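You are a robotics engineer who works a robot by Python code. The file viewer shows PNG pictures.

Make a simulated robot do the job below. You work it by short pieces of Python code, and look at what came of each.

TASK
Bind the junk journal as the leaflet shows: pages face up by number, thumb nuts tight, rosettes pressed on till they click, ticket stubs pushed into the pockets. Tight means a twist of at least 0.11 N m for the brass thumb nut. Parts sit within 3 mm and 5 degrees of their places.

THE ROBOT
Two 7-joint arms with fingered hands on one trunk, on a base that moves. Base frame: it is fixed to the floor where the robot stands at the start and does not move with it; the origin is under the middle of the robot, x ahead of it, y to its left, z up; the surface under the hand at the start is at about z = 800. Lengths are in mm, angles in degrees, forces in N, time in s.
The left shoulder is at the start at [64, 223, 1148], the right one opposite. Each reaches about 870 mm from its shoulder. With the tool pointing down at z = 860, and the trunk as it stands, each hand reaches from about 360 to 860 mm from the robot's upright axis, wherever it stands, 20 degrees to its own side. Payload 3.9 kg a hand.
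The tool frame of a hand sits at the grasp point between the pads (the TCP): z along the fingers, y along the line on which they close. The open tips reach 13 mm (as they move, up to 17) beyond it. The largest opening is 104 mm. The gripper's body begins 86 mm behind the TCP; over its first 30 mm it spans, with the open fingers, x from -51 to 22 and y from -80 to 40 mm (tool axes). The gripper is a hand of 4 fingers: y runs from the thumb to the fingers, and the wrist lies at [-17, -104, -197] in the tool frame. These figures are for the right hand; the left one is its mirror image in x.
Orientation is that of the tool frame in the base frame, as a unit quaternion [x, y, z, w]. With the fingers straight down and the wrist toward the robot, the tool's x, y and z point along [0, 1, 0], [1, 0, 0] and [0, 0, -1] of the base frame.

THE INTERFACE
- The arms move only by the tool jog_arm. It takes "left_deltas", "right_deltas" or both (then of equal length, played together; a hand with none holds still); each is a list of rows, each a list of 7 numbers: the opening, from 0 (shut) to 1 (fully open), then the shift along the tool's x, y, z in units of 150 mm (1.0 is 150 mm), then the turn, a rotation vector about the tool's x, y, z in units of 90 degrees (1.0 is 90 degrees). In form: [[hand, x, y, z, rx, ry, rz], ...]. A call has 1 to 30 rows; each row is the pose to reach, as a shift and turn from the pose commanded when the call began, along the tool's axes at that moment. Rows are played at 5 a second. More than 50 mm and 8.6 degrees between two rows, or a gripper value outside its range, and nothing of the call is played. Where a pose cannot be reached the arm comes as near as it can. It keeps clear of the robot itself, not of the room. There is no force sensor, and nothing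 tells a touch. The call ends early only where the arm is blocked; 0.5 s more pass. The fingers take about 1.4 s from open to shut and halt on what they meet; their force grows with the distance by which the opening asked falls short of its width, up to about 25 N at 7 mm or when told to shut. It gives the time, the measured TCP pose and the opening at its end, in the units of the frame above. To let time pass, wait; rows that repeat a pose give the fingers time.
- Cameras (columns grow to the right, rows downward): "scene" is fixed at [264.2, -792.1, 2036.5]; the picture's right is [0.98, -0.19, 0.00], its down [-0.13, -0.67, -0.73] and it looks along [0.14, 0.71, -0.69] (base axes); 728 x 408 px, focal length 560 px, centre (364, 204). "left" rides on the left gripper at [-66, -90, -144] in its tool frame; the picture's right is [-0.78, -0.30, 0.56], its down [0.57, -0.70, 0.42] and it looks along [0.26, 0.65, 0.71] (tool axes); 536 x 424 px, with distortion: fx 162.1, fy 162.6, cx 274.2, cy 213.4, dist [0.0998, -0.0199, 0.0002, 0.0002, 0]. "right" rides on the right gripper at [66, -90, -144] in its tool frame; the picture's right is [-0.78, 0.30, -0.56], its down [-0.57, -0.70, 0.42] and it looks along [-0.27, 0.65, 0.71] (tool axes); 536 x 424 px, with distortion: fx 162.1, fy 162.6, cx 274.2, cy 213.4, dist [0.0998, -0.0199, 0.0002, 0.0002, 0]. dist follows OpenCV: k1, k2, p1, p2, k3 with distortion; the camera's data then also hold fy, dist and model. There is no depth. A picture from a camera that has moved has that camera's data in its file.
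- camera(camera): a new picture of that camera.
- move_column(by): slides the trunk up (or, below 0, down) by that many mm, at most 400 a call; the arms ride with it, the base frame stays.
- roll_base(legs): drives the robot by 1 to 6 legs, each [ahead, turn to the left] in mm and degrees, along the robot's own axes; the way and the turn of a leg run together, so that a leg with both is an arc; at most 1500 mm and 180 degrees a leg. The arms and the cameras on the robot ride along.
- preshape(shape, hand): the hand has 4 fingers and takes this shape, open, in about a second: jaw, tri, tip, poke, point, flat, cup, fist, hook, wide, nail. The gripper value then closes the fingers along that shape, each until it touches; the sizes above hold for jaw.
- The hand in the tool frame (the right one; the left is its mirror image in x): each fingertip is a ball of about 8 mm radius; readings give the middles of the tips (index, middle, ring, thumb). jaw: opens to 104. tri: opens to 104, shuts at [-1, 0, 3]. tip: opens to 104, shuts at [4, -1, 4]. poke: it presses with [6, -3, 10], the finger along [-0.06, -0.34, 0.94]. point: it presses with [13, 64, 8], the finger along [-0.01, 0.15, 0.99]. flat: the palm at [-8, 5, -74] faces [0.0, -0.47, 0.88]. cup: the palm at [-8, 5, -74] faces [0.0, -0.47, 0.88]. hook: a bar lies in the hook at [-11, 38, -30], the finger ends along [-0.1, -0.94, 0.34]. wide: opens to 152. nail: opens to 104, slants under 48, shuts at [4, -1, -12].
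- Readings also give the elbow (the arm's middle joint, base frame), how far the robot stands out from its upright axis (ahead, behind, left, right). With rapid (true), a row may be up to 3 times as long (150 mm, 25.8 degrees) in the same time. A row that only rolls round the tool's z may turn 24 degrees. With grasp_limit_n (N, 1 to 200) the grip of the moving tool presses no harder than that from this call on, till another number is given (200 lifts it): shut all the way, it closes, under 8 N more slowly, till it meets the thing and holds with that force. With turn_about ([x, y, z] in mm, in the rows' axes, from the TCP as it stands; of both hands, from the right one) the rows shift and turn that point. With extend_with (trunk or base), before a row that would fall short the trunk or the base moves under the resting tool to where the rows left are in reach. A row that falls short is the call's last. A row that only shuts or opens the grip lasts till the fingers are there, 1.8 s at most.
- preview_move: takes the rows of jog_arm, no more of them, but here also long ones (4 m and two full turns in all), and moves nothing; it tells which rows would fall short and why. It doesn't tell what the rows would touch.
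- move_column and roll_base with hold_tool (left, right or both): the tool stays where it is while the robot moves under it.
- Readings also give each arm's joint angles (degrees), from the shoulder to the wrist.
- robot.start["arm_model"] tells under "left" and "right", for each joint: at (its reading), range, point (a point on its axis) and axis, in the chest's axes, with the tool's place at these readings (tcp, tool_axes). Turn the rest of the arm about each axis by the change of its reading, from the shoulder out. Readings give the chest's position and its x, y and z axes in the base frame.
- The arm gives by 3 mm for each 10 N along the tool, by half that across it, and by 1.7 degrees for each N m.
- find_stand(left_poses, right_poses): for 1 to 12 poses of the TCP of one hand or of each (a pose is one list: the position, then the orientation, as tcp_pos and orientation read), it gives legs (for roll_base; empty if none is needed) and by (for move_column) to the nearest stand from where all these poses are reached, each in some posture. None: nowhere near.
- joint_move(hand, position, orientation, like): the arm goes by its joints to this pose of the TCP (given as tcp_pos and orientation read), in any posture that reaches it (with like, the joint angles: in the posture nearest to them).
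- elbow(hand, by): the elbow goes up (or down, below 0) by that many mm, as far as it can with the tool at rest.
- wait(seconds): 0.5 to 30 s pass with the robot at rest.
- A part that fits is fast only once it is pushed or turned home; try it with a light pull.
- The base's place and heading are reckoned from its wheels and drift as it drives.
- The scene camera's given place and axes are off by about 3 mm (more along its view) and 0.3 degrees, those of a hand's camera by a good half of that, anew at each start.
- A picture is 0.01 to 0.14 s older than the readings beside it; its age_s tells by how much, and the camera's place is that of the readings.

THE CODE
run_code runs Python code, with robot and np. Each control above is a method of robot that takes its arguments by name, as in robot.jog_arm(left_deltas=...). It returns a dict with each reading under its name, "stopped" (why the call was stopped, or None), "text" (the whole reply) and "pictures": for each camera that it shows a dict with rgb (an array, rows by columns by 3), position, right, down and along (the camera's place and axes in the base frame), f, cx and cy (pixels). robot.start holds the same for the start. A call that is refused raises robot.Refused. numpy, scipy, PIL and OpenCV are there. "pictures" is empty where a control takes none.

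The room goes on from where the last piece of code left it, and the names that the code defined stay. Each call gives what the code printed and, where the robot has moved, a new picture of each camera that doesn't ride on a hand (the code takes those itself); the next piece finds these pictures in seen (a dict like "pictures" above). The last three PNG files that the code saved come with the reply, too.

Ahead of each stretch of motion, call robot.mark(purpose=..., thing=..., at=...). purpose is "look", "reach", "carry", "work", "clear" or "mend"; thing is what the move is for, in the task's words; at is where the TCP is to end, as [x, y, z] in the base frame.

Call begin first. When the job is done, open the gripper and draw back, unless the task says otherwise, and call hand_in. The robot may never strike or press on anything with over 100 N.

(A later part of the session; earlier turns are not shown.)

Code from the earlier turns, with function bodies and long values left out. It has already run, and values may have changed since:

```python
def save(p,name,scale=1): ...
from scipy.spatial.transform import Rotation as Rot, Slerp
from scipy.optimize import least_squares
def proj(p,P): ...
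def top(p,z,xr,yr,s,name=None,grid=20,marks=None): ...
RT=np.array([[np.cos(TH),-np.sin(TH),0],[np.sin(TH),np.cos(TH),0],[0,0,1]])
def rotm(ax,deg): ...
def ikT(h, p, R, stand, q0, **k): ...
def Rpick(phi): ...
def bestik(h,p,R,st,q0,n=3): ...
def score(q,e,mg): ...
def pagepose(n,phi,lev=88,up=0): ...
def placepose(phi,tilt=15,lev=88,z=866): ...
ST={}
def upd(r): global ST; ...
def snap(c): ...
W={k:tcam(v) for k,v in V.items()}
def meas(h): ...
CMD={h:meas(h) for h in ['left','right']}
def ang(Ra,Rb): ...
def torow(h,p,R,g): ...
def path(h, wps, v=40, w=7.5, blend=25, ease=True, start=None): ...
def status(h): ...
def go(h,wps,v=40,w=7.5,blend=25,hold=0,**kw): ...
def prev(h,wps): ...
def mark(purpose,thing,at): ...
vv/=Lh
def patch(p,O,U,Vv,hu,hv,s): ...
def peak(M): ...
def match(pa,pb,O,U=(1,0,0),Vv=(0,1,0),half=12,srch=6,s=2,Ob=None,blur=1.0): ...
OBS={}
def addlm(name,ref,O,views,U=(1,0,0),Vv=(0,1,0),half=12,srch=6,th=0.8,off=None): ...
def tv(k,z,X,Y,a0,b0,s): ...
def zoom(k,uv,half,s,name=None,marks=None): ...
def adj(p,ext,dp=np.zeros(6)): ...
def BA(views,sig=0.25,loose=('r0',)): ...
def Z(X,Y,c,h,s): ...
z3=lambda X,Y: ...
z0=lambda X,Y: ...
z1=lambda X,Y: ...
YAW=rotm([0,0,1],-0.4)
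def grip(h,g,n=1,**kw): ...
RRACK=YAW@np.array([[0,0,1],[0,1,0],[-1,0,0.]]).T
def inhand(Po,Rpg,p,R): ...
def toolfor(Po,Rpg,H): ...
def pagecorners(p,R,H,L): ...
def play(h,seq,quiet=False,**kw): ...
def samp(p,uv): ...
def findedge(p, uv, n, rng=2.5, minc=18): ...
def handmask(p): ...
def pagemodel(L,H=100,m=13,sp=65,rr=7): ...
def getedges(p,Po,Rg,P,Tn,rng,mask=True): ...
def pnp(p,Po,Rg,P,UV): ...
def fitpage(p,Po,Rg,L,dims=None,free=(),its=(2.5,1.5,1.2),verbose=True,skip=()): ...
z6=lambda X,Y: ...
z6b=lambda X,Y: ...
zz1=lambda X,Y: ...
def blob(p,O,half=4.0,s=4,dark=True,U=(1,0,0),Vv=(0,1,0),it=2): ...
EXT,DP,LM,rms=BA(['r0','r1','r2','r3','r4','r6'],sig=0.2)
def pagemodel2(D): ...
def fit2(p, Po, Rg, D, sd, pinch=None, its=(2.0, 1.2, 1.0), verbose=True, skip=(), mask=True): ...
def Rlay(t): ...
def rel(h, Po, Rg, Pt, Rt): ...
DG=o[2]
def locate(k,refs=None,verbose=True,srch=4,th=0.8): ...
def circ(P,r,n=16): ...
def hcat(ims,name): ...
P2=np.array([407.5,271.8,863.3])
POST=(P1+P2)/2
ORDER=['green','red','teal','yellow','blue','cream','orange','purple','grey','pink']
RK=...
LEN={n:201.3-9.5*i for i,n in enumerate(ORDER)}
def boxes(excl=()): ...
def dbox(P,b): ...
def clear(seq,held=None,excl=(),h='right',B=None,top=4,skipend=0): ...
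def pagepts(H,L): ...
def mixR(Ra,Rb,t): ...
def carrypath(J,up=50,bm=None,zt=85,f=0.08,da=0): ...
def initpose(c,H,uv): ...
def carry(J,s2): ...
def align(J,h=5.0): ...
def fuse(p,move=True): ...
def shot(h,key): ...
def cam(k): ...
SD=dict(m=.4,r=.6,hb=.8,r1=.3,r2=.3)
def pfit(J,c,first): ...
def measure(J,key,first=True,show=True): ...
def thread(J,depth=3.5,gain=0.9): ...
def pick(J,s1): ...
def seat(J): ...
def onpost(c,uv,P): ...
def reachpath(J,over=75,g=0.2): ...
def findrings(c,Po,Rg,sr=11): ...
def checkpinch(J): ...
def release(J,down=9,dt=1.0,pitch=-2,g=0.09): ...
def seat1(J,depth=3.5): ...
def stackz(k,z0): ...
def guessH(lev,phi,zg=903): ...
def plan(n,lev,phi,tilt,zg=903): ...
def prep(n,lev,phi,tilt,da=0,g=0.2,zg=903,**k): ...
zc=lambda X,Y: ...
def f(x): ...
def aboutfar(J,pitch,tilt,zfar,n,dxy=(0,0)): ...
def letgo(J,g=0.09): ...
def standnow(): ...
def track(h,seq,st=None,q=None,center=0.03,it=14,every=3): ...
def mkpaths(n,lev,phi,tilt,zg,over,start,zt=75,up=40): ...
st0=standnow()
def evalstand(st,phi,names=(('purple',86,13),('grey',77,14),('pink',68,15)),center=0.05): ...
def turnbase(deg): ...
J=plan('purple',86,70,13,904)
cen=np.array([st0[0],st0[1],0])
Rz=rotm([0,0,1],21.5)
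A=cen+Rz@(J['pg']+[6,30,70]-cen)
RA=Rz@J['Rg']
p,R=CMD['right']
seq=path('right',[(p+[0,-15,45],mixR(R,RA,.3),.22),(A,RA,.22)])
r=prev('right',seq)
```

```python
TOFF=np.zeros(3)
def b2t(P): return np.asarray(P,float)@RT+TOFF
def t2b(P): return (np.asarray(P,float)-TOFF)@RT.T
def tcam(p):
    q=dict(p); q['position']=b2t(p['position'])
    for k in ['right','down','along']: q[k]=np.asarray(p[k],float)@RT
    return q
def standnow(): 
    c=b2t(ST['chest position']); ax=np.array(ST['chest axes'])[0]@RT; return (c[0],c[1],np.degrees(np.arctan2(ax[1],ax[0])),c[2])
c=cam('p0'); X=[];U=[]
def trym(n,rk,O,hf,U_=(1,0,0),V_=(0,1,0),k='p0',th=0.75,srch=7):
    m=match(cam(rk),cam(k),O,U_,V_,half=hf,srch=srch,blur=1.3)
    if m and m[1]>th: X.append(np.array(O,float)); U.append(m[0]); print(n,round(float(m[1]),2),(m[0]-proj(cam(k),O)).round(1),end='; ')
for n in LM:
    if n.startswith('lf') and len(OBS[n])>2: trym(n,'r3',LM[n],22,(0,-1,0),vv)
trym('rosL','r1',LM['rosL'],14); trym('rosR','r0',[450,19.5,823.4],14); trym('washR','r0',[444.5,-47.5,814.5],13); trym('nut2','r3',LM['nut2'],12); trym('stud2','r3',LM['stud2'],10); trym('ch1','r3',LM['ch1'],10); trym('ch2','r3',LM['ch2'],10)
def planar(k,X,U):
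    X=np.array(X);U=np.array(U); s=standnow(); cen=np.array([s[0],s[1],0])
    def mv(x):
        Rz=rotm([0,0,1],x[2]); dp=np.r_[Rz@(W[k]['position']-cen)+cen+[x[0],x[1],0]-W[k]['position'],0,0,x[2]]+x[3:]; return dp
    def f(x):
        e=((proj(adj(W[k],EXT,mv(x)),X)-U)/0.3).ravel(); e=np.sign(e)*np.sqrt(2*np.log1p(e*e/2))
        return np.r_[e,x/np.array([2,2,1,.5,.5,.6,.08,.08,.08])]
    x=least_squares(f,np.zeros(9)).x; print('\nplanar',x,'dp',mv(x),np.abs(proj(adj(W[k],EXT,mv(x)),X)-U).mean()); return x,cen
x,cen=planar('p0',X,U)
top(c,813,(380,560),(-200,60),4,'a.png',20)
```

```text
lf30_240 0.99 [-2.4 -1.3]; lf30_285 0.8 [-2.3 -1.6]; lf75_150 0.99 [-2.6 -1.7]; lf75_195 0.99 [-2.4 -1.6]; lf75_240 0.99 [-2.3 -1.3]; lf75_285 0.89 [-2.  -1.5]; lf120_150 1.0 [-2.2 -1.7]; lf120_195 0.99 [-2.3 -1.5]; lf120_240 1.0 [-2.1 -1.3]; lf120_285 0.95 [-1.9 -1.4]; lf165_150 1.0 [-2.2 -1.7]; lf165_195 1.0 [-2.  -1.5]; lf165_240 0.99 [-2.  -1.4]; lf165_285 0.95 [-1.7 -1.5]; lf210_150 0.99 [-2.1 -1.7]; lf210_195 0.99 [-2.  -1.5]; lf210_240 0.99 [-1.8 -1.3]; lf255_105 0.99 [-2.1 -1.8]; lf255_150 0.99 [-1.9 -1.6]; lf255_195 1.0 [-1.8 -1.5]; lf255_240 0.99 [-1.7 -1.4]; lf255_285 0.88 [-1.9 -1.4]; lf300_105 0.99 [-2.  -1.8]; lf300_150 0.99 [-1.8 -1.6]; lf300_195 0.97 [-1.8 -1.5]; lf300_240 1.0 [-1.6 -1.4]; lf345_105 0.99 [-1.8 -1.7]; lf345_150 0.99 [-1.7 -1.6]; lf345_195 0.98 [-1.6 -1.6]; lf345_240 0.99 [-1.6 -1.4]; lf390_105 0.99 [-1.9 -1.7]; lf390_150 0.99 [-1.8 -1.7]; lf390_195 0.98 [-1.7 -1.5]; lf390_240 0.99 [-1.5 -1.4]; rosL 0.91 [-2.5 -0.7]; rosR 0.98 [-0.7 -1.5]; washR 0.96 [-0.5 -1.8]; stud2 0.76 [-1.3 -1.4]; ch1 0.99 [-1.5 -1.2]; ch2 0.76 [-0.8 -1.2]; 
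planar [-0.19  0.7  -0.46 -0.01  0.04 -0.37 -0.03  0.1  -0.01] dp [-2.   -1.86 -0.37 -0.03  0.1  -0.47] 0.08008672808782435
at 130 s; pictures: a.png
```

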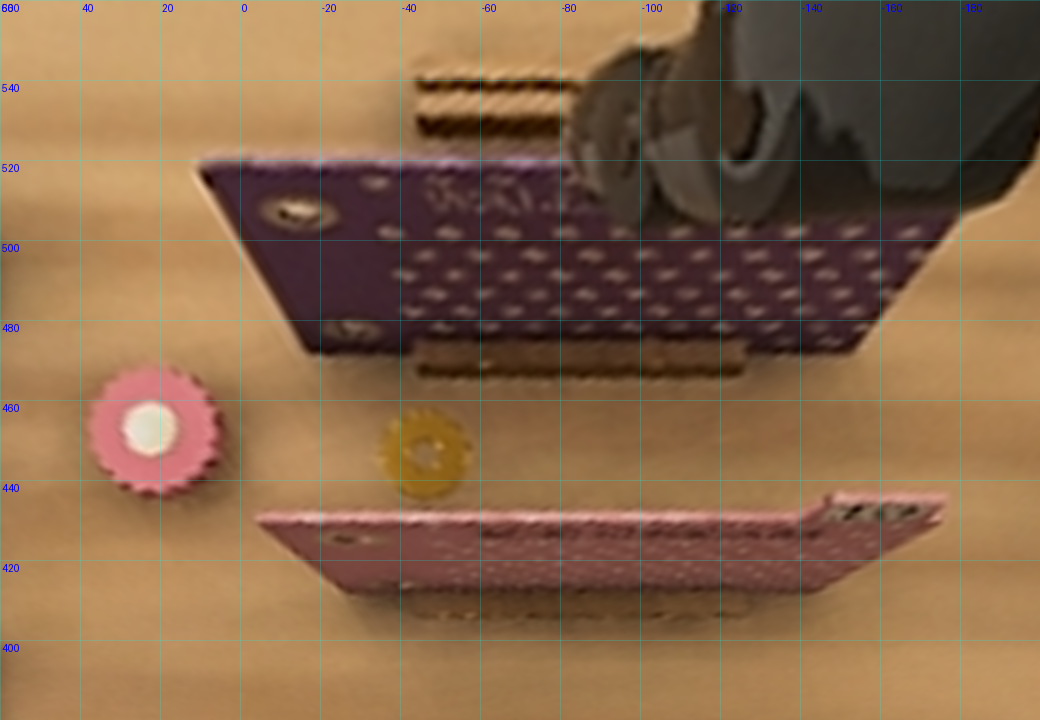

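```python
def refold(x,cen,keys=()):
    global RT,TOFF
    Rz=rotm([0,0,1],x[2]); t=np.array([x[0],x[1],0])
    f=lambda p:Rz@(p-cen)+cen+t
    TOFF=f(TOFF); RT=RT@Rz.T
    for h in CMD: CMD[h]=(f(CMD[h][0]),Rz@CMD[h][1])
    for k in keys:
        p=W[k]; p['position']=f(p['position']); p['tcp']=f(p['tcp']); p['R']=Rz@p['R']
        for a in ['right','down','along']: p[a]=Rz@p[a]
refold(x,cen,['p0','lp0']); DP['p0']=x[3:]; status('right')
J=plan('purple',86,70,13,904); J['ph']=J['ph']+[2.2,-0.6,0.5]
s1=path('right',[(J['pg']+[0,0,42],J['Rg'],.22),(J['pg'],J['Rg'],.22)],v=30,blend=15)
s2=carrypath(J,up=45,zt=75,bm=110,da=25,f=0.15)
clear(s1,excl=['purple']); clear(s2,pagepts(J['H'],J['L']),excl=['purple'],top=6)
r=prev('right',(s1+s2)[:30]); assert 'every row' in r['text']
pick(J,s1)
```

```text
right tcp [476.84 -90.78 974.9 ] meas-cmd [-1.41  0.14  0.6 ] rot [-0.09  0.02 -0.12] gap 22.9 q [  88.  103.  -92.  129.  -87.   34. -139.] chest z 1144.3 t 129.8
[(('hand', 'pinktab'), (14.7, 2)), (('hand', 'pink'), (23.8, 2)), (('hand', 'board'), (72.7, 2)), (('hand', 'cover'), (166.0, 2))]
[(('hand', 'stack'), (14.6, 16)), (('held', 'post0'), (17.3, 16)), (('held', 'post1'), (17.3, 16)), (('held', 'stack'), (22.0, 2)), (('hand', 'board'), (33.8, 16)), (('hand', 'pinktab'), (36.1, 0))]
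every row is in reach
right fingertips at the last pose, as now bent (base frame): [[372.0, 367.0, 880.0], [373.0, 348.0, 882.0], [377.0, 328.0, 884.0], [368.0, 362.0, 919.0]]
right tcp [ 474.17 -117.43  905.6 ] meas-cmd [0.17 1.67 1.6 ] rot [-0.04  0.22 -0.15] gap 22.9 q [  79.  101.  -97.  125.  -90.   24. -145.] chest z 1144.3 t 131.6
right tcp [ 474.38 -117.2   905.4 ] meas-cmd [0.38 1.9  1.4 ] rot [-0.14  0.13 -0.01] gap 0.2 q [  79.  101.  -97.  125.  -90.   24. -145.] chest z 1144.2 t 133.4
[[7.0, 3.8, 4.1], [-11.5, 4.7, 2.5], [-30.6, 4.2, 0.1], [0.1, -8.8, 1.5]]
at 133 s; pictures: scene, c.png
```

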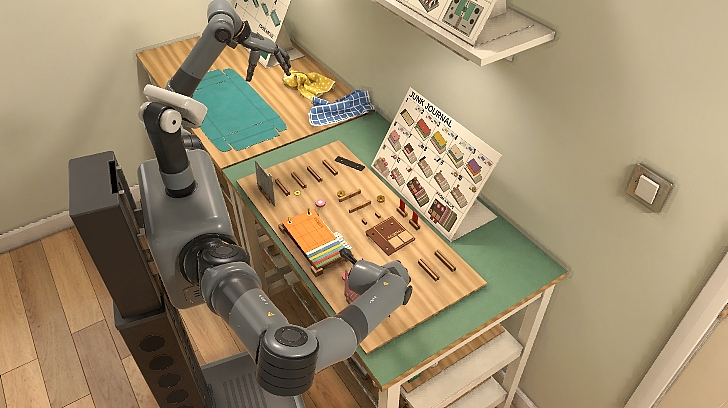

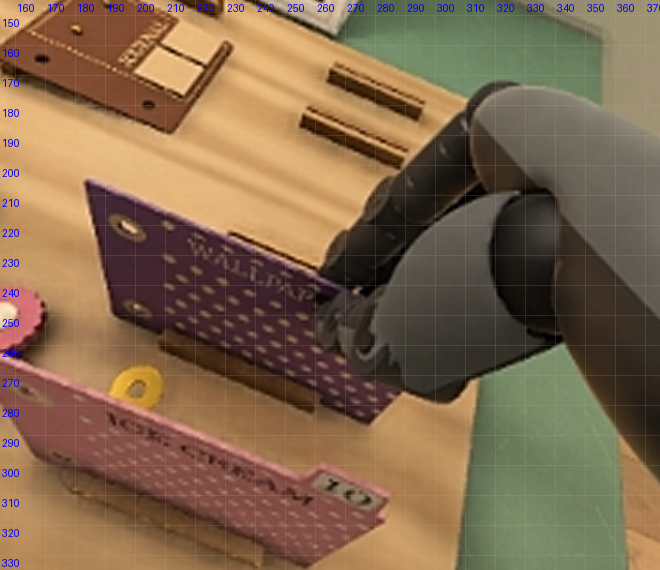

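```python
J['ph']=J['ph']-[1.2,1.0,0.5]
s2=carrypath(J,up=48,zt=78,bm=110,da=25,f=0.15)
r=prev('right',s2); assert 'every row' in r['text']
o=carry(J,s2); print('tcp in page',-J['H'][1].T@J['H'][0])
```

```text
every row is in reach
right fingertips at the last pose, as now bent (base frame): [[369.0, 366.0, 894.0], [371.0, 348.0, 895.0], [373.0, 329.0, 898.0], [370.0, 360.0, 907.0]]
right tcp [482.33 187.66 901.1 ] meas-cmd [0.98 1.7  1.93] rot [ 0.27  0.18 -0.29] gap 0.2 q [  83.   12.  -92.   45.  -48.  100. -123.] chest z 1144.5 t 137.4
dp [-0.98  0.12 -0.37 -0.06 -0.02  0.14]
fit [439.04 270.62 885.31] sd [0.53 0.18 0.33] rot [-11.05   0.1    0.13] pinch y -2.02 {'m': 14.1, 'r': 122.9, 'hb': 52.0, 'r1': 7.0, 'r2': 6.9} {'bot': (33, 0.1), 'left': (24, 0.1), 'right': (9, 0.02), 'ring-1': (30, 0.05), 'ring1': (28, 0.1)}
in hand [63.81 -1.44 69.99] off [-1.46 -1.08 22.01] tcp-cmd [-0.27  1.01  0.56]
tcp in page [ 41.84 -84.96  -1.81]
at 137 s; pictures: scene, a.png
```

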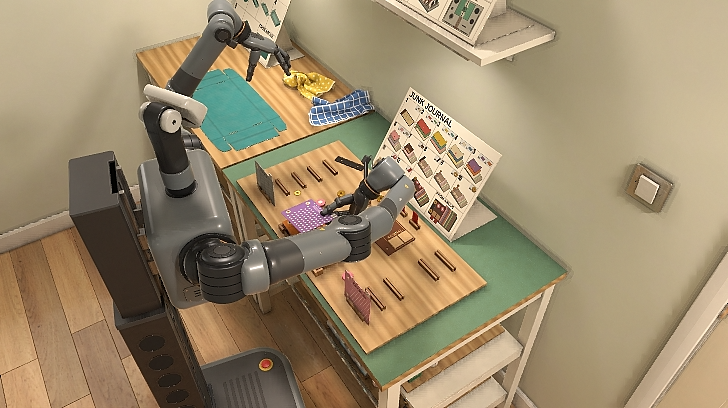

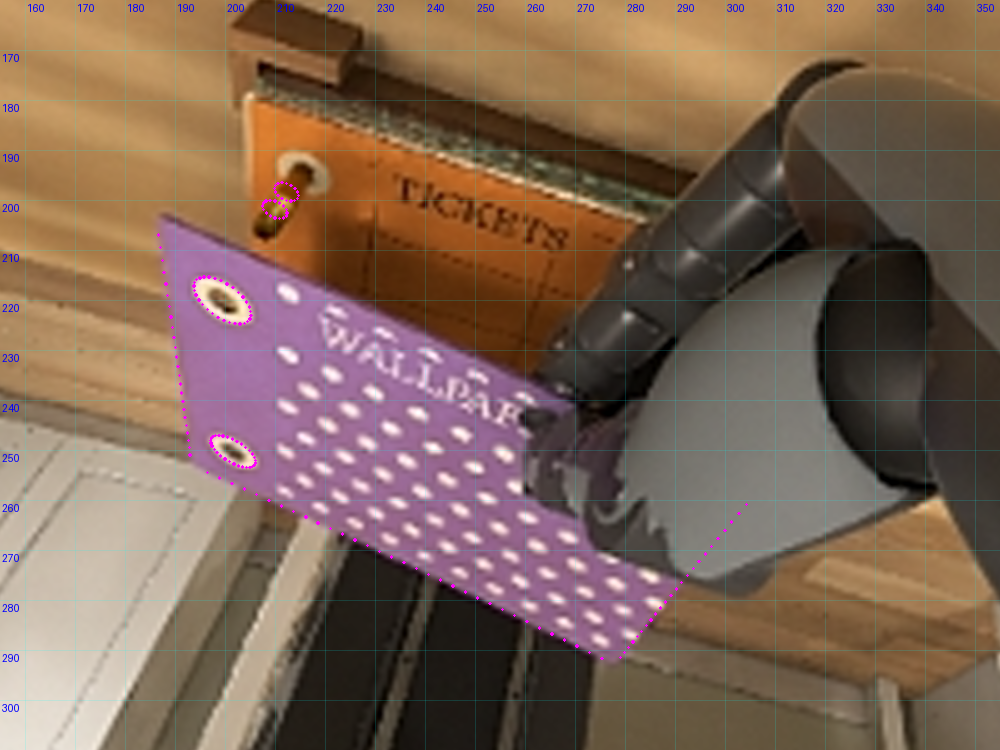

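```python
AIM=np.array([0.0,0,0])
seat(J)
```

```text
right tcp [482.96 187.61 885.5 ] meas-cmd [0.64 0.28 0.37] rot [-0.13  0.17 -0.02] gap 0.2 q [  82.   10.  -94.   42.  -48.  100. -123.] chest z 1144.5 t 138.3
dp [-0.97  0.37  0.1  -0.07 -0.03  0.02]
fit [441.11 271.52 867.66] sd [0.53 0.17 0.33] rot [-13.23  -0.03  -0.22] pinch y -2.00 {'m': 14.1, 'r': 122.9, 'hb': 52.4, 'r1': 6.9, 'r2': 6.9} {'bot': (33, 0.1), 'left': (24, 0.05), 'right': (10, 0.01), 'ring-1': (30, 0.01), 'ring1': (28, 0.09)}
in hand [63.8  -1.6  69.65] off [ 0.61 -0.18  4.36] tcp-cmd [0.08 1.1  0.25]
corr [-0.51  0.11 -0.34] 7.860838955514623
right tcp [483.03 188.56 876.3 ] meas-cmd [ 1.23  1.12 -0.62] rot [-0.34  0.17 -0.44] gap 0.2 q [  82.    9.  -94.   42.  -49.  100. -123.] chest z 1144.5 t 139.8
at 140 s; pictures: scene, b.png
```

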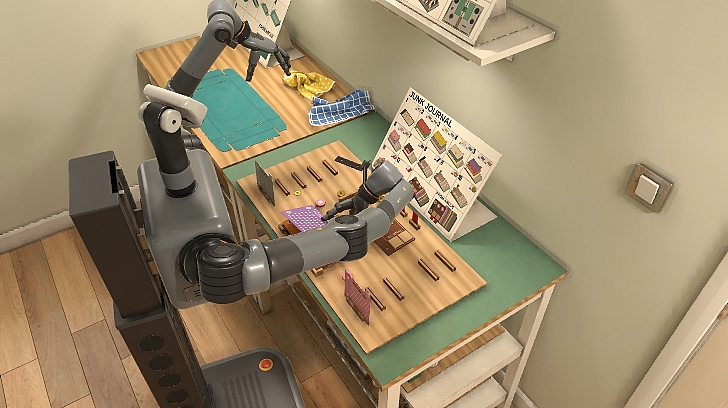

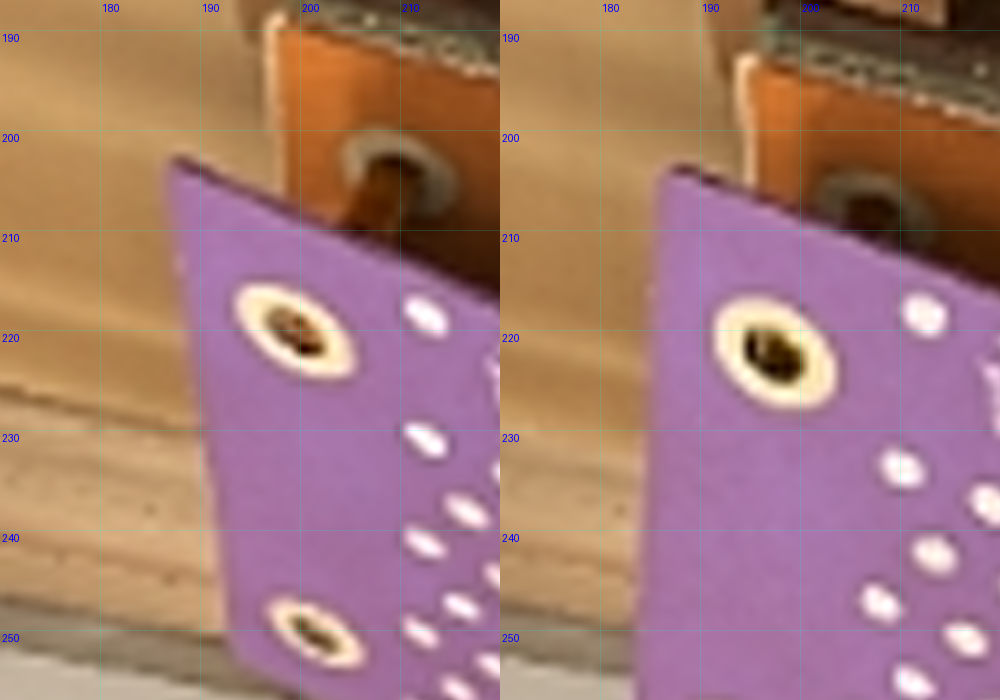

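```python
def refit(J,k,pitch0=10,pin=(-1,1.2)):
    locate(k,verbose=False); c=cam(k); print(DP[k],ST['right_fingertips'])
    D=dict(DG); D.update(m=14,ht=52.3,hb=52.25,r=189.6-9.5*ORDER.index(J['n']),r1=7,r2=7)
    Po,Rg=c['tcp']+c['R']@J['H'][0],c['R']@J['H'][1]; piv=Po+45*Rg[:,0]
    Rr=Rot.from_rotvec(Rg[:,1]*np.radians(pitch0)).as_matrix(); Po=piv+Rr@(Po-piv); Rg=Rr@Rg
    uv=findrings(c,Po,Rg)
    def f(x):
        R=Rot.from_rotvec(np.radians(x[3:])).as_matrix()@Rg; P=Po+x[:3]
        return np.r_[((proj(c,np.array([P+33*R[:,0],P-33*R[:,0]]))-uv)/.3).ravel(),(P+45*R[:,0]-piv)/3,((P-c['tcp'])@R[:,2]-1.5)/1.,x[3:]/5]
    x=least_squares(f,np.zeros(6)).x; Po=Po+x[:3]; Rg=Rot.from_rotvec(np.radians(x[3:])).as_matrix()@Rg
    o=fit2(c,Po,Rg,D,SD,pin,its=(3,2,1.2,1),skip=('top',))
    print('far',o[0]+33*o[1][:,0],'near',o[0]-33*o[1][:,0],'tcp-cmd',c['tcp']-c['cmd'][0])
    J['H']=inhand(o[0],o[1],c['tcp'],c['R']); J['Po'],J['Rp']=o[:2]; print('tcp in page',-J['H'][1].T@J['H'][0])
    zoom(k,(240,240),(80,65),7,'a.png',np.vstack([o[3],proj(c,circ(P2-[0,0,1],2.5))]))
    return o
Hp=J['H']; o=refit(J,'purple4',12)
```

```text
[-0.37  0.36  1.7  -0.07 -0.04  0.14] [[7.1, 2.7, 4.8], [-11.3, 2.9, 3.0], [-30.2, 1.5, -1.1], [1.6, -2.5, 0.8]]
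fit [441.7  273.33 871.04] sd [0.77 0.25 0.46] rot [-10.91  13.37  -0.5 ] pinch y -0.97 {'m': 14.1, 'r': 122.9, 'hb': 52.2, 'r1': 7.0, 'r2': 7.0} {'bot': (33, 0.1), 'left': (24, 0.08), 'right': (12, 0.01), 'ring-1': (26, 0.07), 'ring1': (30, 0.05)}
far [473.81 272.32 863.48] near [409.59 274.34 878.6 ] tcp-cmd [0.4  1.11 0.86]
tcp in page [ 40.46 -85.07  -0.04]
at 140 s; pictures: a.png
```

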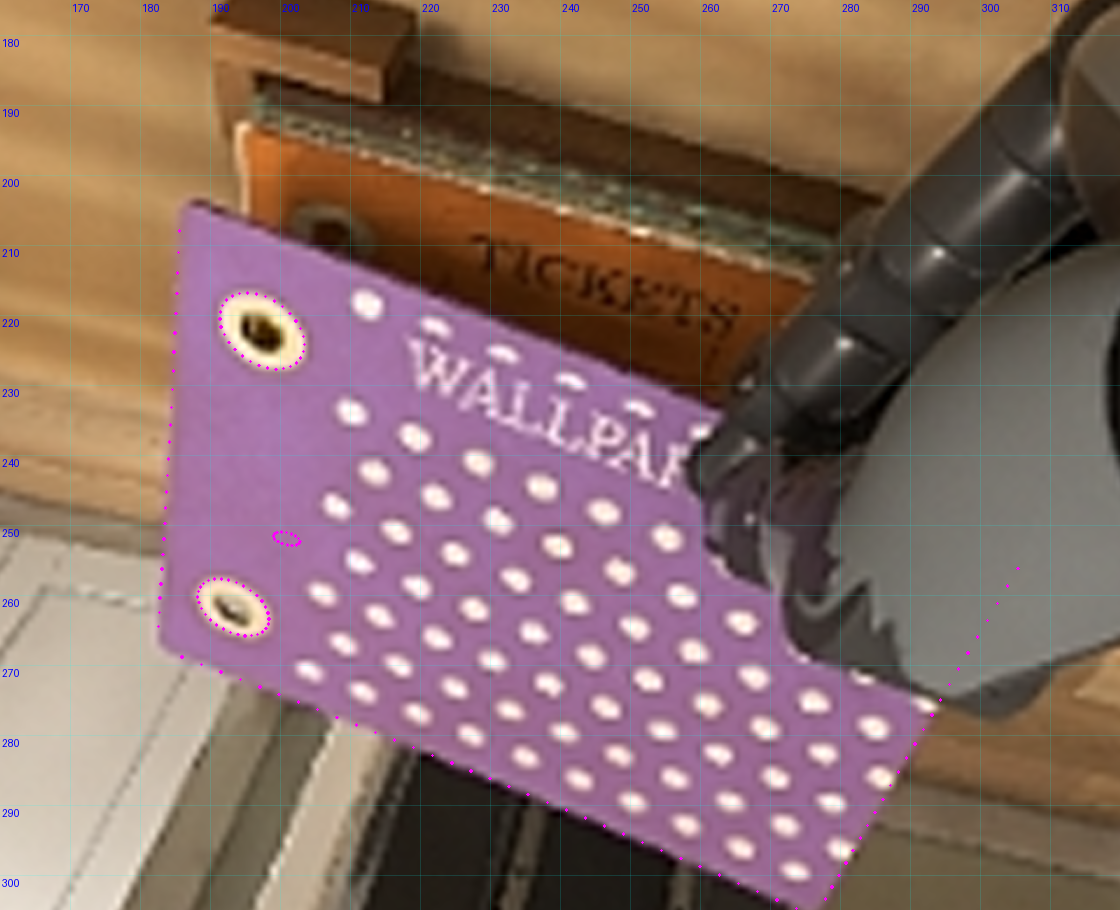

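```python
mark('mend','page 8 (purple), pivoted in the pinch',CMD['right'][0])
seq=aboutfar(J,5,10,861.5,4,(0,-0.2)); print(seq[-1][0]-CMD['right'][0])
play('right',seq); shot('right','purple4b'); o=refit(J,'purple4b',0)
```

```text
[-0.13 -0.96 -2.32]
right tcp [481.8  187.44 875.7 ] meas-cmd [0.13 0.97 1.1 ] rot [-0.07  0.13 -0.07] gap 0.2 q [  84.   14.  -95.   52.  -51.   91. -123.] chest z 1145.4 t 141.2
[-0.23  0.14 -0.32  0.   -0.   -0.02] [[7.0, 4.2, 4.6], [-11.3, 2.9, 3.0], [-30.2, 1.5, -1.1], [1.6, -2.5, 0.8]]
fit [439.74 270.98 862.79] sd [0.74 0.25 0.58] rot [-10.69   5.05   0.32] pinch y -0.71 {'m': 14.0, 'r': 122.8, 'hb': 52.2, 'r1': 7.0, 'r2': 6.9} {'bot': (33, 0.1), 'left': (24, 0.1), 'right': (12, 0.11), 'ring-1': (25, 0.09), 'ring1': (30, 0.09)}
far [472.62 270.89 859.88] near [406.87 271.06 865.69] tcp-cmd [-0.04  0.92  0.48]
tcp in page [ 40.86 -84.98   0.18]
at 141 s; pictures: scene, a.png
```

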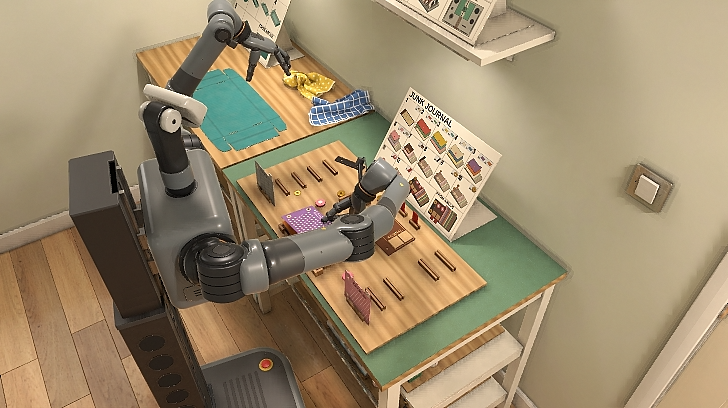

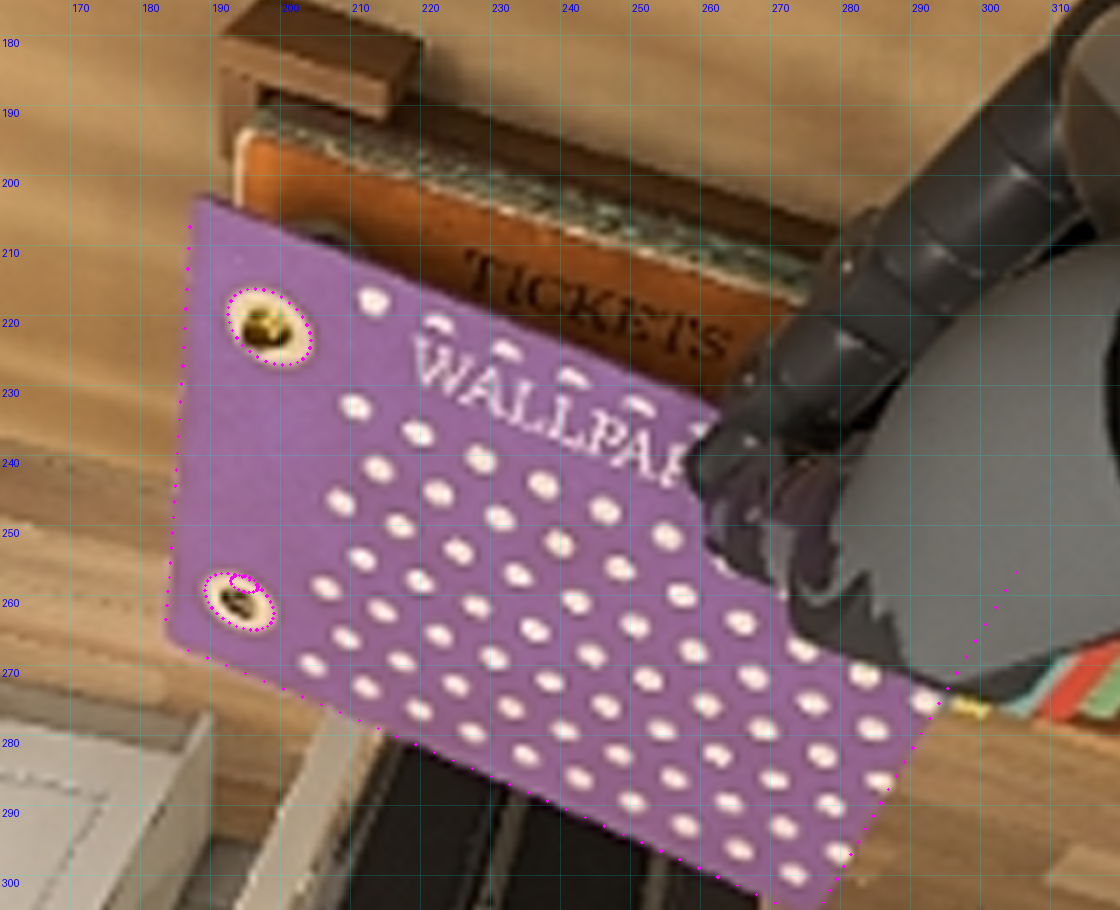

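```python
seq=aboutfar(J,-1.5,10.3,858.5,4,(-0.7,-0.6)); print(seq[-1][0]-CMD['right'][0])
play('right',seq); shot('right','purple4c'); o=refit(J,'purple4c',0)
```

```text
[-1.62 -0.   -1.01]
right tcp [479.91 188.35 874.1 ] meas-cmd [-0.15  1.88  0.51] rot [-0.17  0.24 -0.21] gap 0.2 q [  85.   19.  -94.   61.  -55.   85. -120.] chest z 1145.4 t 142.4
[-0.5   0.14  0.46  0.07  0.01  0.13] [[7.0, 4.2, 4.6], [-11.3, 2.9, 3.0], [-30.2, 1.5, -1.1], [1.6, -2.5, 0.8]]
fit [439.17 271.31 856.65] sd [0.66 0.25 0.66] rot [-10.64  -1.18  -0.72] pinch y -0.41 {'m': 14.0, 'r': 122.9, 'hb': 52.1, 'r1': 7.1, 'r2': 6.9} {'bot': (33, 0.1), 'left': (24, 0.1), 'right': (12, 0.08), 'ring-1': (29, 0.01), 'ring1': (30, 0.01)}
far [472.16 270.96 857.36] near [406.18 271.66 855.93] tcp-cmd [-1.1   0.85  0.11]
tcp in page [ 41.03 -85.11   0.48]
at 142 s; pictures: scene, a.png
```

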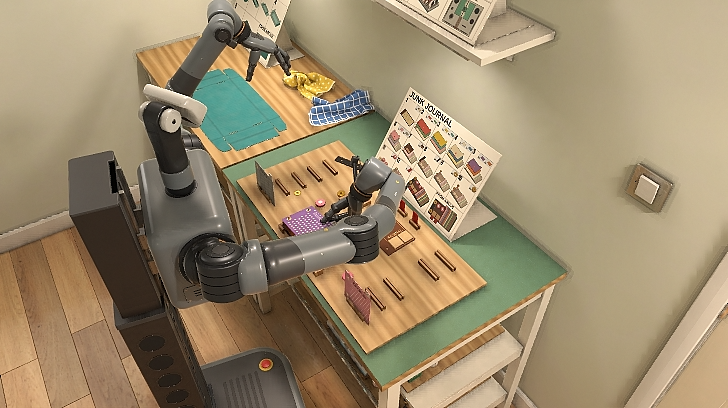

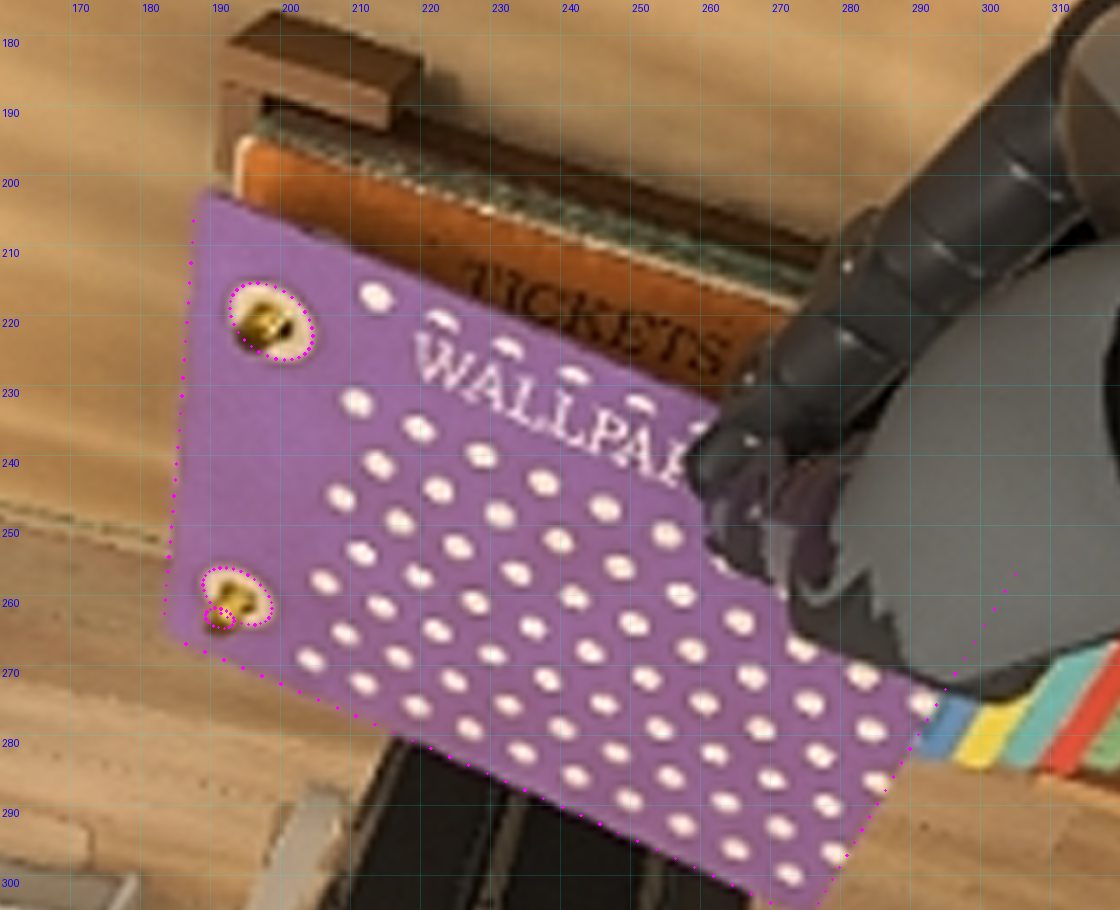

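```python
H2nd=J['H']; print(np.degrees(Rot.from_matrix((Rpick(70).T@(rotm([0,0,1],.4)@RRACK)).T@H2nd[1]).as_rotvec()))
letgo(J)
def plan2(n,lev,phi,tilt,zg=903.5,pit=-15.5):
    a,b=RK[n]; L=LEN[n]
    pg=np.array([a+4.7,b+L/2-14-lev,zg]); Rg=YAW@rotm([0,1,0],pit)@Rpick(phi)
    Rpg=RRACK@Rot.from_rotvec(np.radians([-1.5,3,0.5])).as_matrix()
    H=(Rg.T@(Rpg@np.array([-(zg-864),lev,0])),Rg.T@Rpg)
    ph,Rh=toolfor(POST+[0,0,18],Rlay(tilt),H)
    return dict(n=n,pg=pg,Rg=Rg,H=H,ph=ph,Rh=Rh,L=L,tilt=tilt)
BIAS=np.array([0.2,1.2,0.8])
J=plan2('grey',77,70,11); J['pg']=J['pg']-BIAS; J['ph']=J['ph']-[0,1,.5]
s1=reachpath(J,over=60,g=0.24); s2=carrypath(J,up=45,zt=85,bm=245,da=35,f=0.3)
print(len(s1),len(s2),J['pg'],J['ph'])
clear(s1[2:],excl=['grey']); clear(s2,pagepts(J['H'],J['L']),excl=['grey'],top=6)
r=prev('right',(s1+s2)[:30]); print(track('right',s1+s2,every=4)[:2])
```

```text
[-2.05 18.78  2.02]
right tcp [480.26 188.42 873.8 ] meas-cmd [0.21 1.94 0.21] rot [ 0.25  0.07 -0.12] gap 9.1 q [  85.   19.  -94.   61.  -55.   84. -120.] chest z 1145.4 t 143.8
[[8.1, 13.2, 4.5], [-11.4, 12.1, 4.0], [-31.0, 12.6, -0.1], [0.4, -12.8, 3.1]]
right tcp [519.59 172.06 916.3 ] meas-cmd [0.57 0.41 0.77] rot [ 0.25  0.07 -0.12] gap 18.0 q [  89.   18.  -92.   52.  -53.   92. -124.] chest z 1145.4 t 145.3
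14 15 [416.5  418.45 902.7 ] [479.74 194.98 895.49]
[(('hand', 'board'), (73.2, 10)), (('hand', 'stack'), (79.5, 0)), (('hand', 'post0'), (84.6, 4)), (('hand', 'post1'), (104.6, 4))]
[(('held', 'post0'), (16.5, 13)), (('held', 'post1'), (16.5, 13)), (('hand', 'stack'), (21.7, 13)), (('held', 'stack'), (31.0, 13)), (('hand', 'board'), (41.1, 13)), (('hand', 'cover'), (54.8, 13))]
every row is in reach
right fingertips at the last pose, as now bent (base frame): [[370.0, 374.0, 877.0], [371.0, 355.0, 878.0], [376.0, 335.0, 880.0], [359.0, 367.0, 913.0]]
0 0.0 27 [  90.   20.  -91.   58.  -55.   88. -122.] [ 394. -126. 1161.]
4 0.0 47 [ 103.   25.  -87.   84.  -71.   68. -101.] [ 385. -128. 1239.]
8 0.0 36 [121.  13. -89.  95. -98.  57. -68.] [ 364.  -39. 1302.]
12 0.0 13 [ 133.  -10.  -91.   90. -121.   66.  -40.] [ 319.   85. 1290.]
16 0.0 31 [ 129.    8.  -90.  101. -113.   61.  -50.] [ 344.    0. 1322.]
20 0.0 39 [113.  34. -91. 105. -87.  57. -85.] [ 359. -151. 1295.]
24 0.0 42 [  98.   28.  -90.   82.  -65.   73. -108.] [ 384. -152. 1215.]
28 0.0 26 [  87.   17.  -93.   58.  -53.   89. -120.] [ 395. -114. 1141.]
(np.float64(10.98672776651264), np.float64(4.550664598364358e-13))
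at 145 s; pictures: scene, c.png
```

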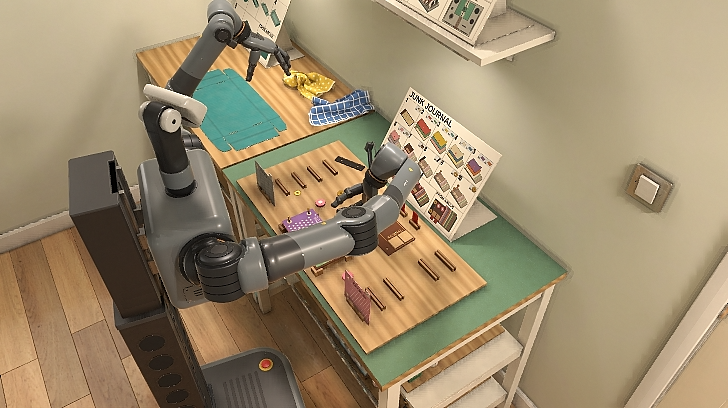

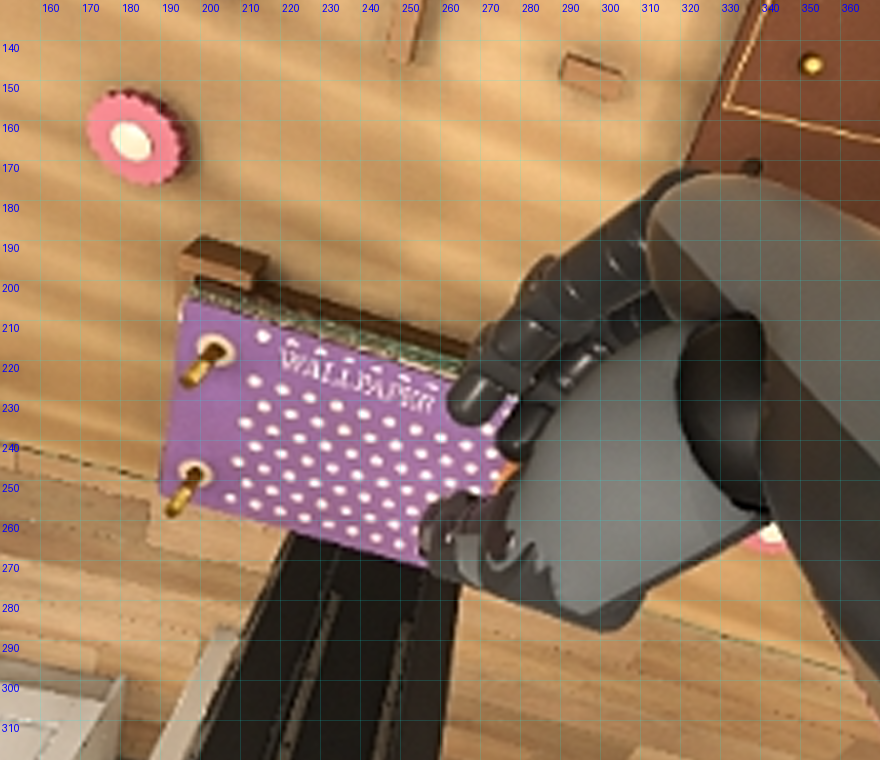

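```python
pick(J,s1)
```

```text
right tcp [417.52 420.08 903.9 ] meas-cmd [1.02 1.63 1.2 ] rot [-0.03  0.15 -0.41] gap 22.4 q [  98.  -10.  -81.   92. -147.   84.  -58.] chest z 1144.8 t 149.3
right tcp [417.35 419.94 904.1 ] meas-cmd [0.85 1.49 1.4 ] rot [ 0.    0.31 -0.38] gap 0.0 q [  98.  -10.  -81.   92. -147.   84.  -58.] chest z 1144.8 t 150.6
[[7.3, 4.3, 4.1], [-10.8, 3.7, 2.9], [-29.8, 2.5, 0.3], [0.3, -7.5, 2.1]]
at 151 s; pictures: scene, c.png
```

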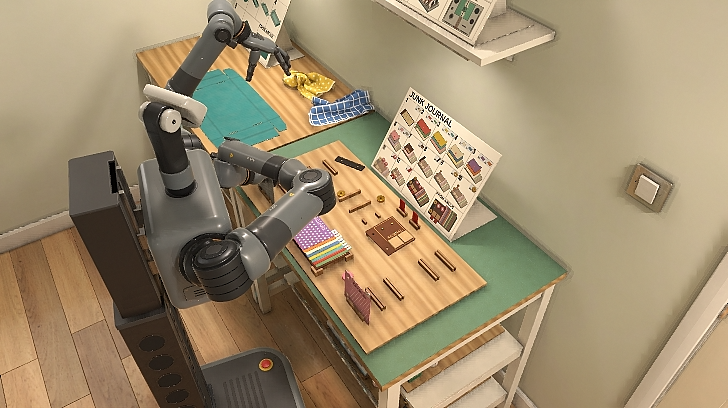

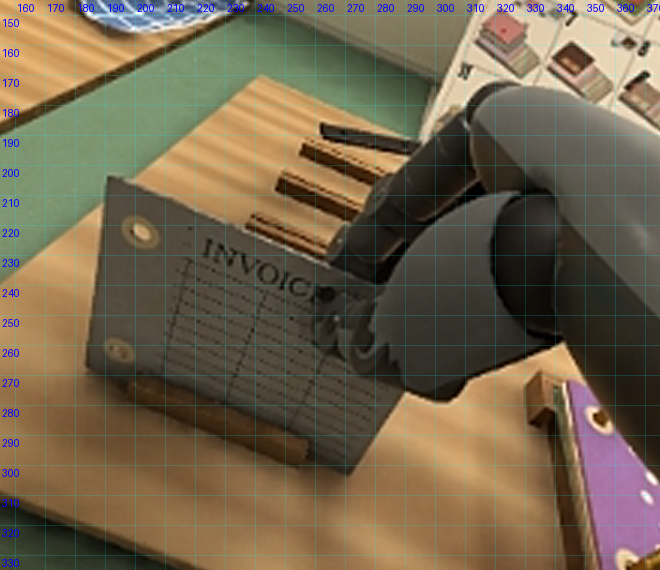

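```python
J['ph']=J['ph']+[0,0,13]
s2=carrypath(J,up=45,zt=85,bm=245,da=35,f=0.3)
mark('carry','page 9 (grey)',J['ph']-[0,0,35])
play('right',s2); shot('right','grey2'); print(ST['right_fingertips'])
zoom('grey2',(240,240),(80,65),7,'b.png',proj(cam('grey2'),np.array([cam('grey2')['tcp']+cam('grey2')['R']@(J['H'][0]+J['H'][1][:,0]*s) for s in (33,-33)])))
```

```text
right tcp [480.46 197.13 909.5 ] meas-cmd [0.72 2.15 1.01] rot [ 0.15 -0.13 -0.22] gap 0.0 q [  79.   16.  -76.   58.  -70.   98. -115.] chest z 1142.5 t 154.1
[[7.4, 6.0, 4.4], [-10.8, 3.7, 2.9], [-29.7, 0.4, -0.1], [0.0, -7.1, 1.9]]
at 154 s; pictures: scene, b.png
```

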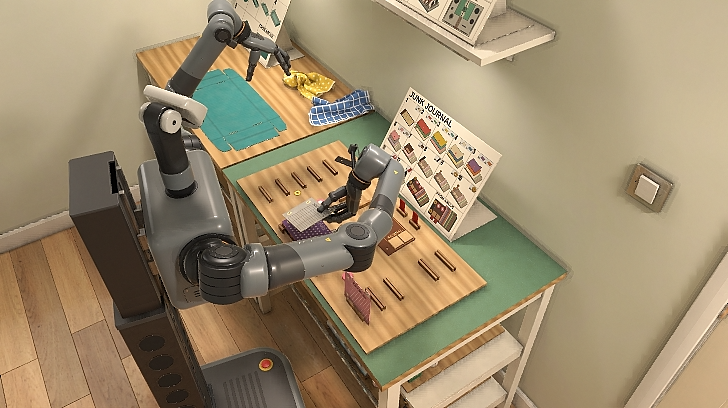

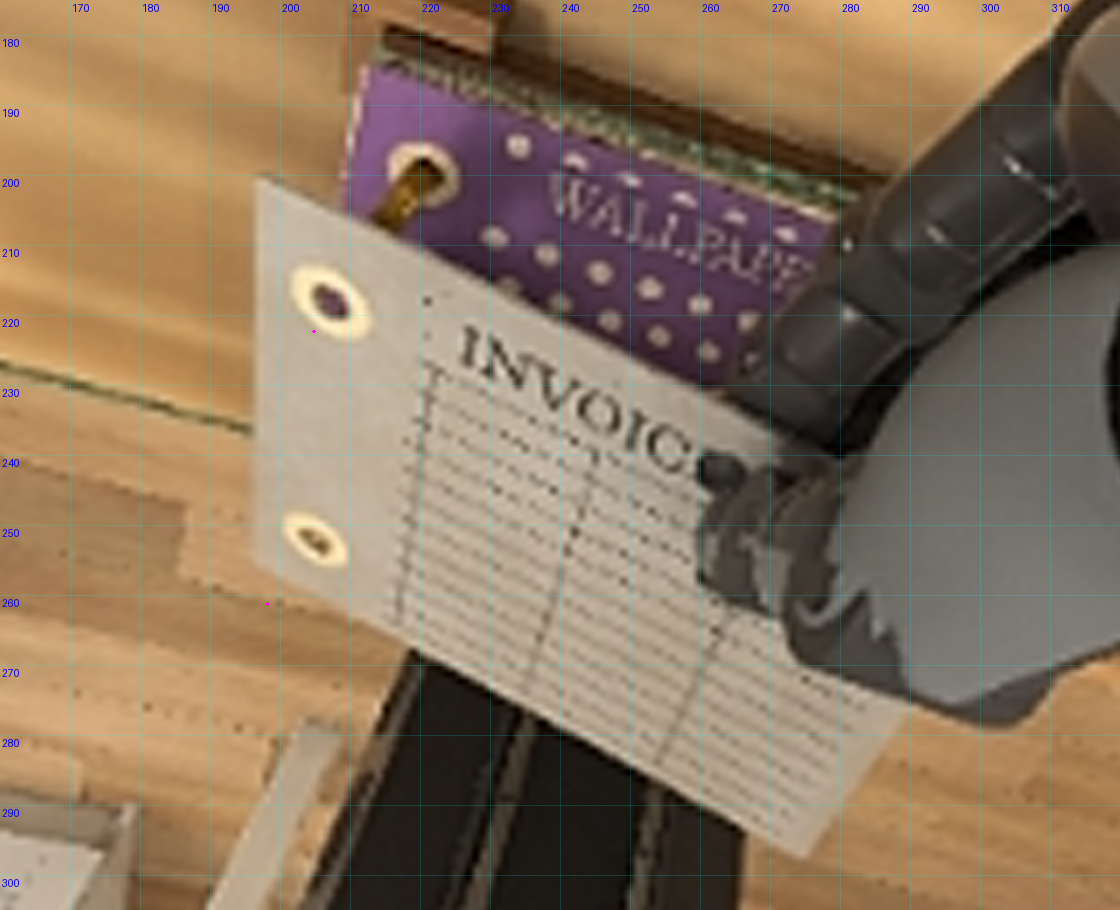

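```python
def fitfrom(J,k,uv,pin=(-2.05,0.5)):
    locate(k,verbose=False); c=cam(k); print(DP[k])
    D=dict(DG); D.update(m=14,ht=52.3,hb=52.25,r=189.6-9.5*ORDER.index(J['n']),r1=7,r2=7)
    Po,Rg=c['tcp']+c['R']@J['H'][0],c['R']@J['H'][1]; piv=c['tcp']
    def m(x):
        Rr=Rot.from_rotvec(np.radians(x[3:])).as_matrix(); return piv+Rr@(Po-piv)+Rg@x[:3],Rr@Rg
    def f(x):
        P,R=m(x); return np.r_[((proj(c,np.array([P+33*R[:,0],P-33*R[:,0]]))-uv)/0.3).ravel(),x/[2,2,1.5,6,8,3]]
    Po,Rg=m(least_squares(f,np.zeros(6)).x)
    o=fit2(c,Po,Rg,D,SD,pin,its=(3,2,1.2,1),skip=('top',))
    print('far',o[0]+33*o[1][:,0],'near',o[0]-33*o[1][:,0],'tcp-cmd',c['tcp']-c['cmd'][0])
    J['H']=inhand(o[0],o[1],c['tcp'],c['R']); J['Po'],J['Rp']=o[:2]; print('tcp in page',-J['H'][1].T@J['H'][0],'rel',np.degrees(Rot.from_matrix((Rpick(70).T@(rotm([0,0,1],.4)@RRACK)).T@J['H'][1]).as_rotvec()))
    zoom(k,(240,240),(80,65),7,'a.png',o[3]); return o
zc=lambda X,Y:Z(X,Y,(240,240),(80,65),7)
o=fitfrom(J,'grey2',np.array([zc(331,302),zc(315,540)]))
```

```text
[-0.61 -0.27  0.89  0.01  0.02  0.06]
fit [441.85 270.87 884.54] sd [0.53 0.16 0.53] rot [-15.57  -8.05   0.48] pinch y -1.95 {'m': 13.8, 'r': 113.3, 'hb': 52.4, 'r1': 7.0, 'r2': 6.9} {'bot': (30, 0.1), 'left': (24, 0.01), 'right': (11, 0.04), 'ring-1': (29, 0.1), 'ring1': (28, 0.02)}
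far [474.53 271.77 889.06] near [409.18 269.97 880.01] tcp-cmd [-0.9   1.19  0.78]
tcp in page [ 37.98 -78.21  -1.51] rel [-6.01 10.47  1.62]
at 154 s; pictures: a.png
```

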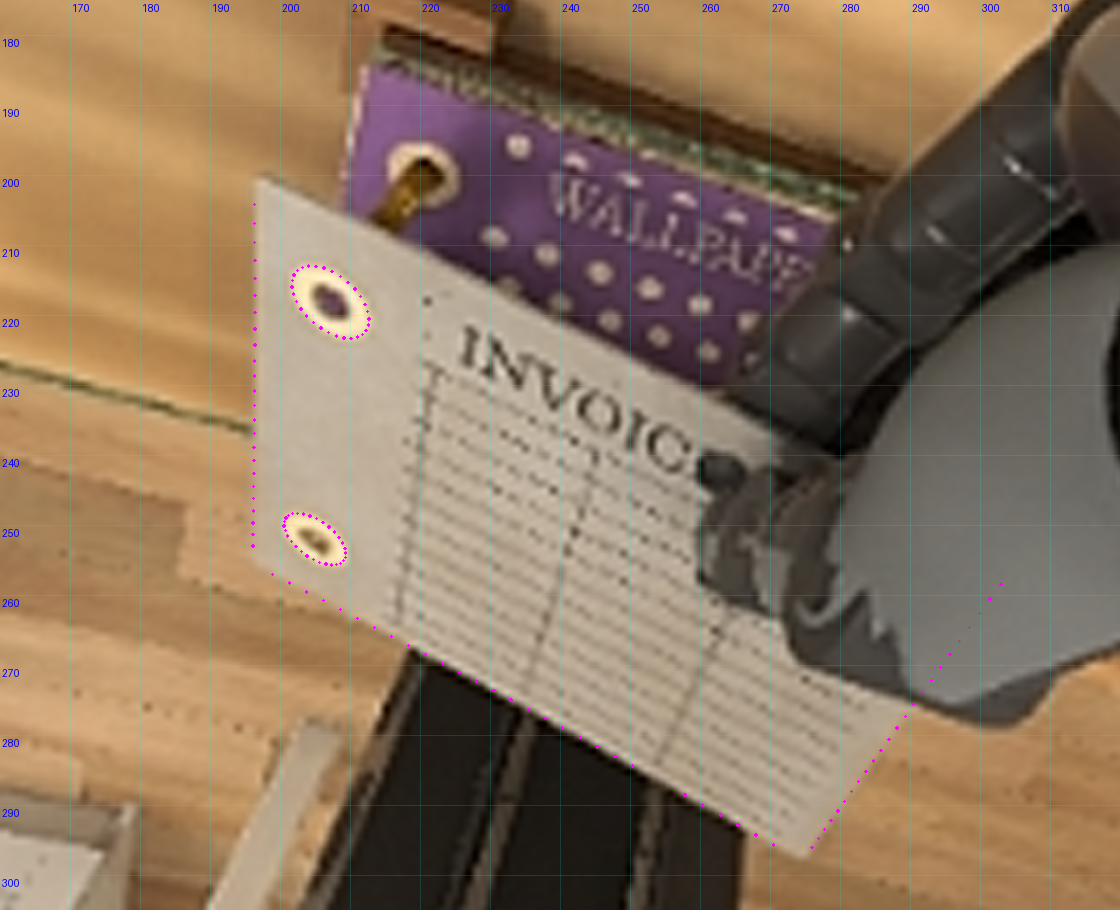

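```python
AIM=np.array([-0.3,0,0]); J['tilt']=11.5
def align(J,h=5.0):
    p,R=rel('right',J['Po'],J['Rp'],POST+AIM+[0,0,h],Rlay(J['tilt']))
    p0,R0=CMD['right']; d=p-p0
    play('right',[(p0+d*[.5,.5,.25],mixR(R0,R,.5),0),(p0+d*[.9,.9,.6],mixR(R0,R,.9),0),(p0+d*[1,1,.9],R,0),(p,R,0)])
    return measure(J,J['n']+'3',first=False,show=False)
def thread(J,depth=3.5,gain=0.9):
    p,R=rel('right',J['Po'],J['Rp'],np.r_[(POST+AIM)[:2],J['Po'][2]],Rlay(J['tilt']))
    p0,R0=CMD['right']; p=p0+(p-p0)*gain; R=mixR(R0,R,gain); dz=J['Po'][2]-(POST[2]-depth); print('corr',p-p0,dz)
    play('right',[(p-[0,0,dz*f],R,0) for f in (0.05,0.25,0.45,0.65,0.85,1.0)])
    k=J['n']+'4'; shot('right',k); cen=proj(J['c'],J['Po'])
    hcat([zoom(J['n']+'3',cen,(28,38),10),zoom(k,cen,(28,38),10)],'b.png')
seat(J)
```

```text
right tcp [478.26 195.01 882.8 ] meas-cmd [-0.39  1.53  1.37] rot [ 0.24  0.03 -0.34] gap 0.0 q [  74.   12.  -76.   49.  -66.  100. -121.] chest z 1142.5 t 155.3
dp [-0.53  0.52 -0.09  0.01  0.    0.08]
fit [440.25 271.66 867.94] sd [0.45 0.16 0.33] rot [-11.48   0.09  -0.19] pinch y -1.99 {'m': 13.8, 'r': 113.4, 'hb': 52.3, 'r1': 7.0, 'r2': 6.8} {'bot': (30, 0.09), 'left': (20, 0.0), 'right': (11, 0.01), 'ring-1': (28, 0.05), 'ring1': (22, 0.02)}
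in hand [58.88 -0.33 63.99] off [-0.25 -0.04  4.64] tcp-cmd [-0.76  1.05  0.52]
corr [-0.06  0.04  0.06] 8.141502307330029
right tcp [481.23 194.85 873.9 ] meas-cmd [2.64 1.32 0.55] rot [ 0.57 -0.16 -0.76] gap 0.0 q [  74.   11.  -76.   48.  -67.   99. -122.] chest z 1142.4 t 156.9
at 157 s; pictures: scene, b.png
```

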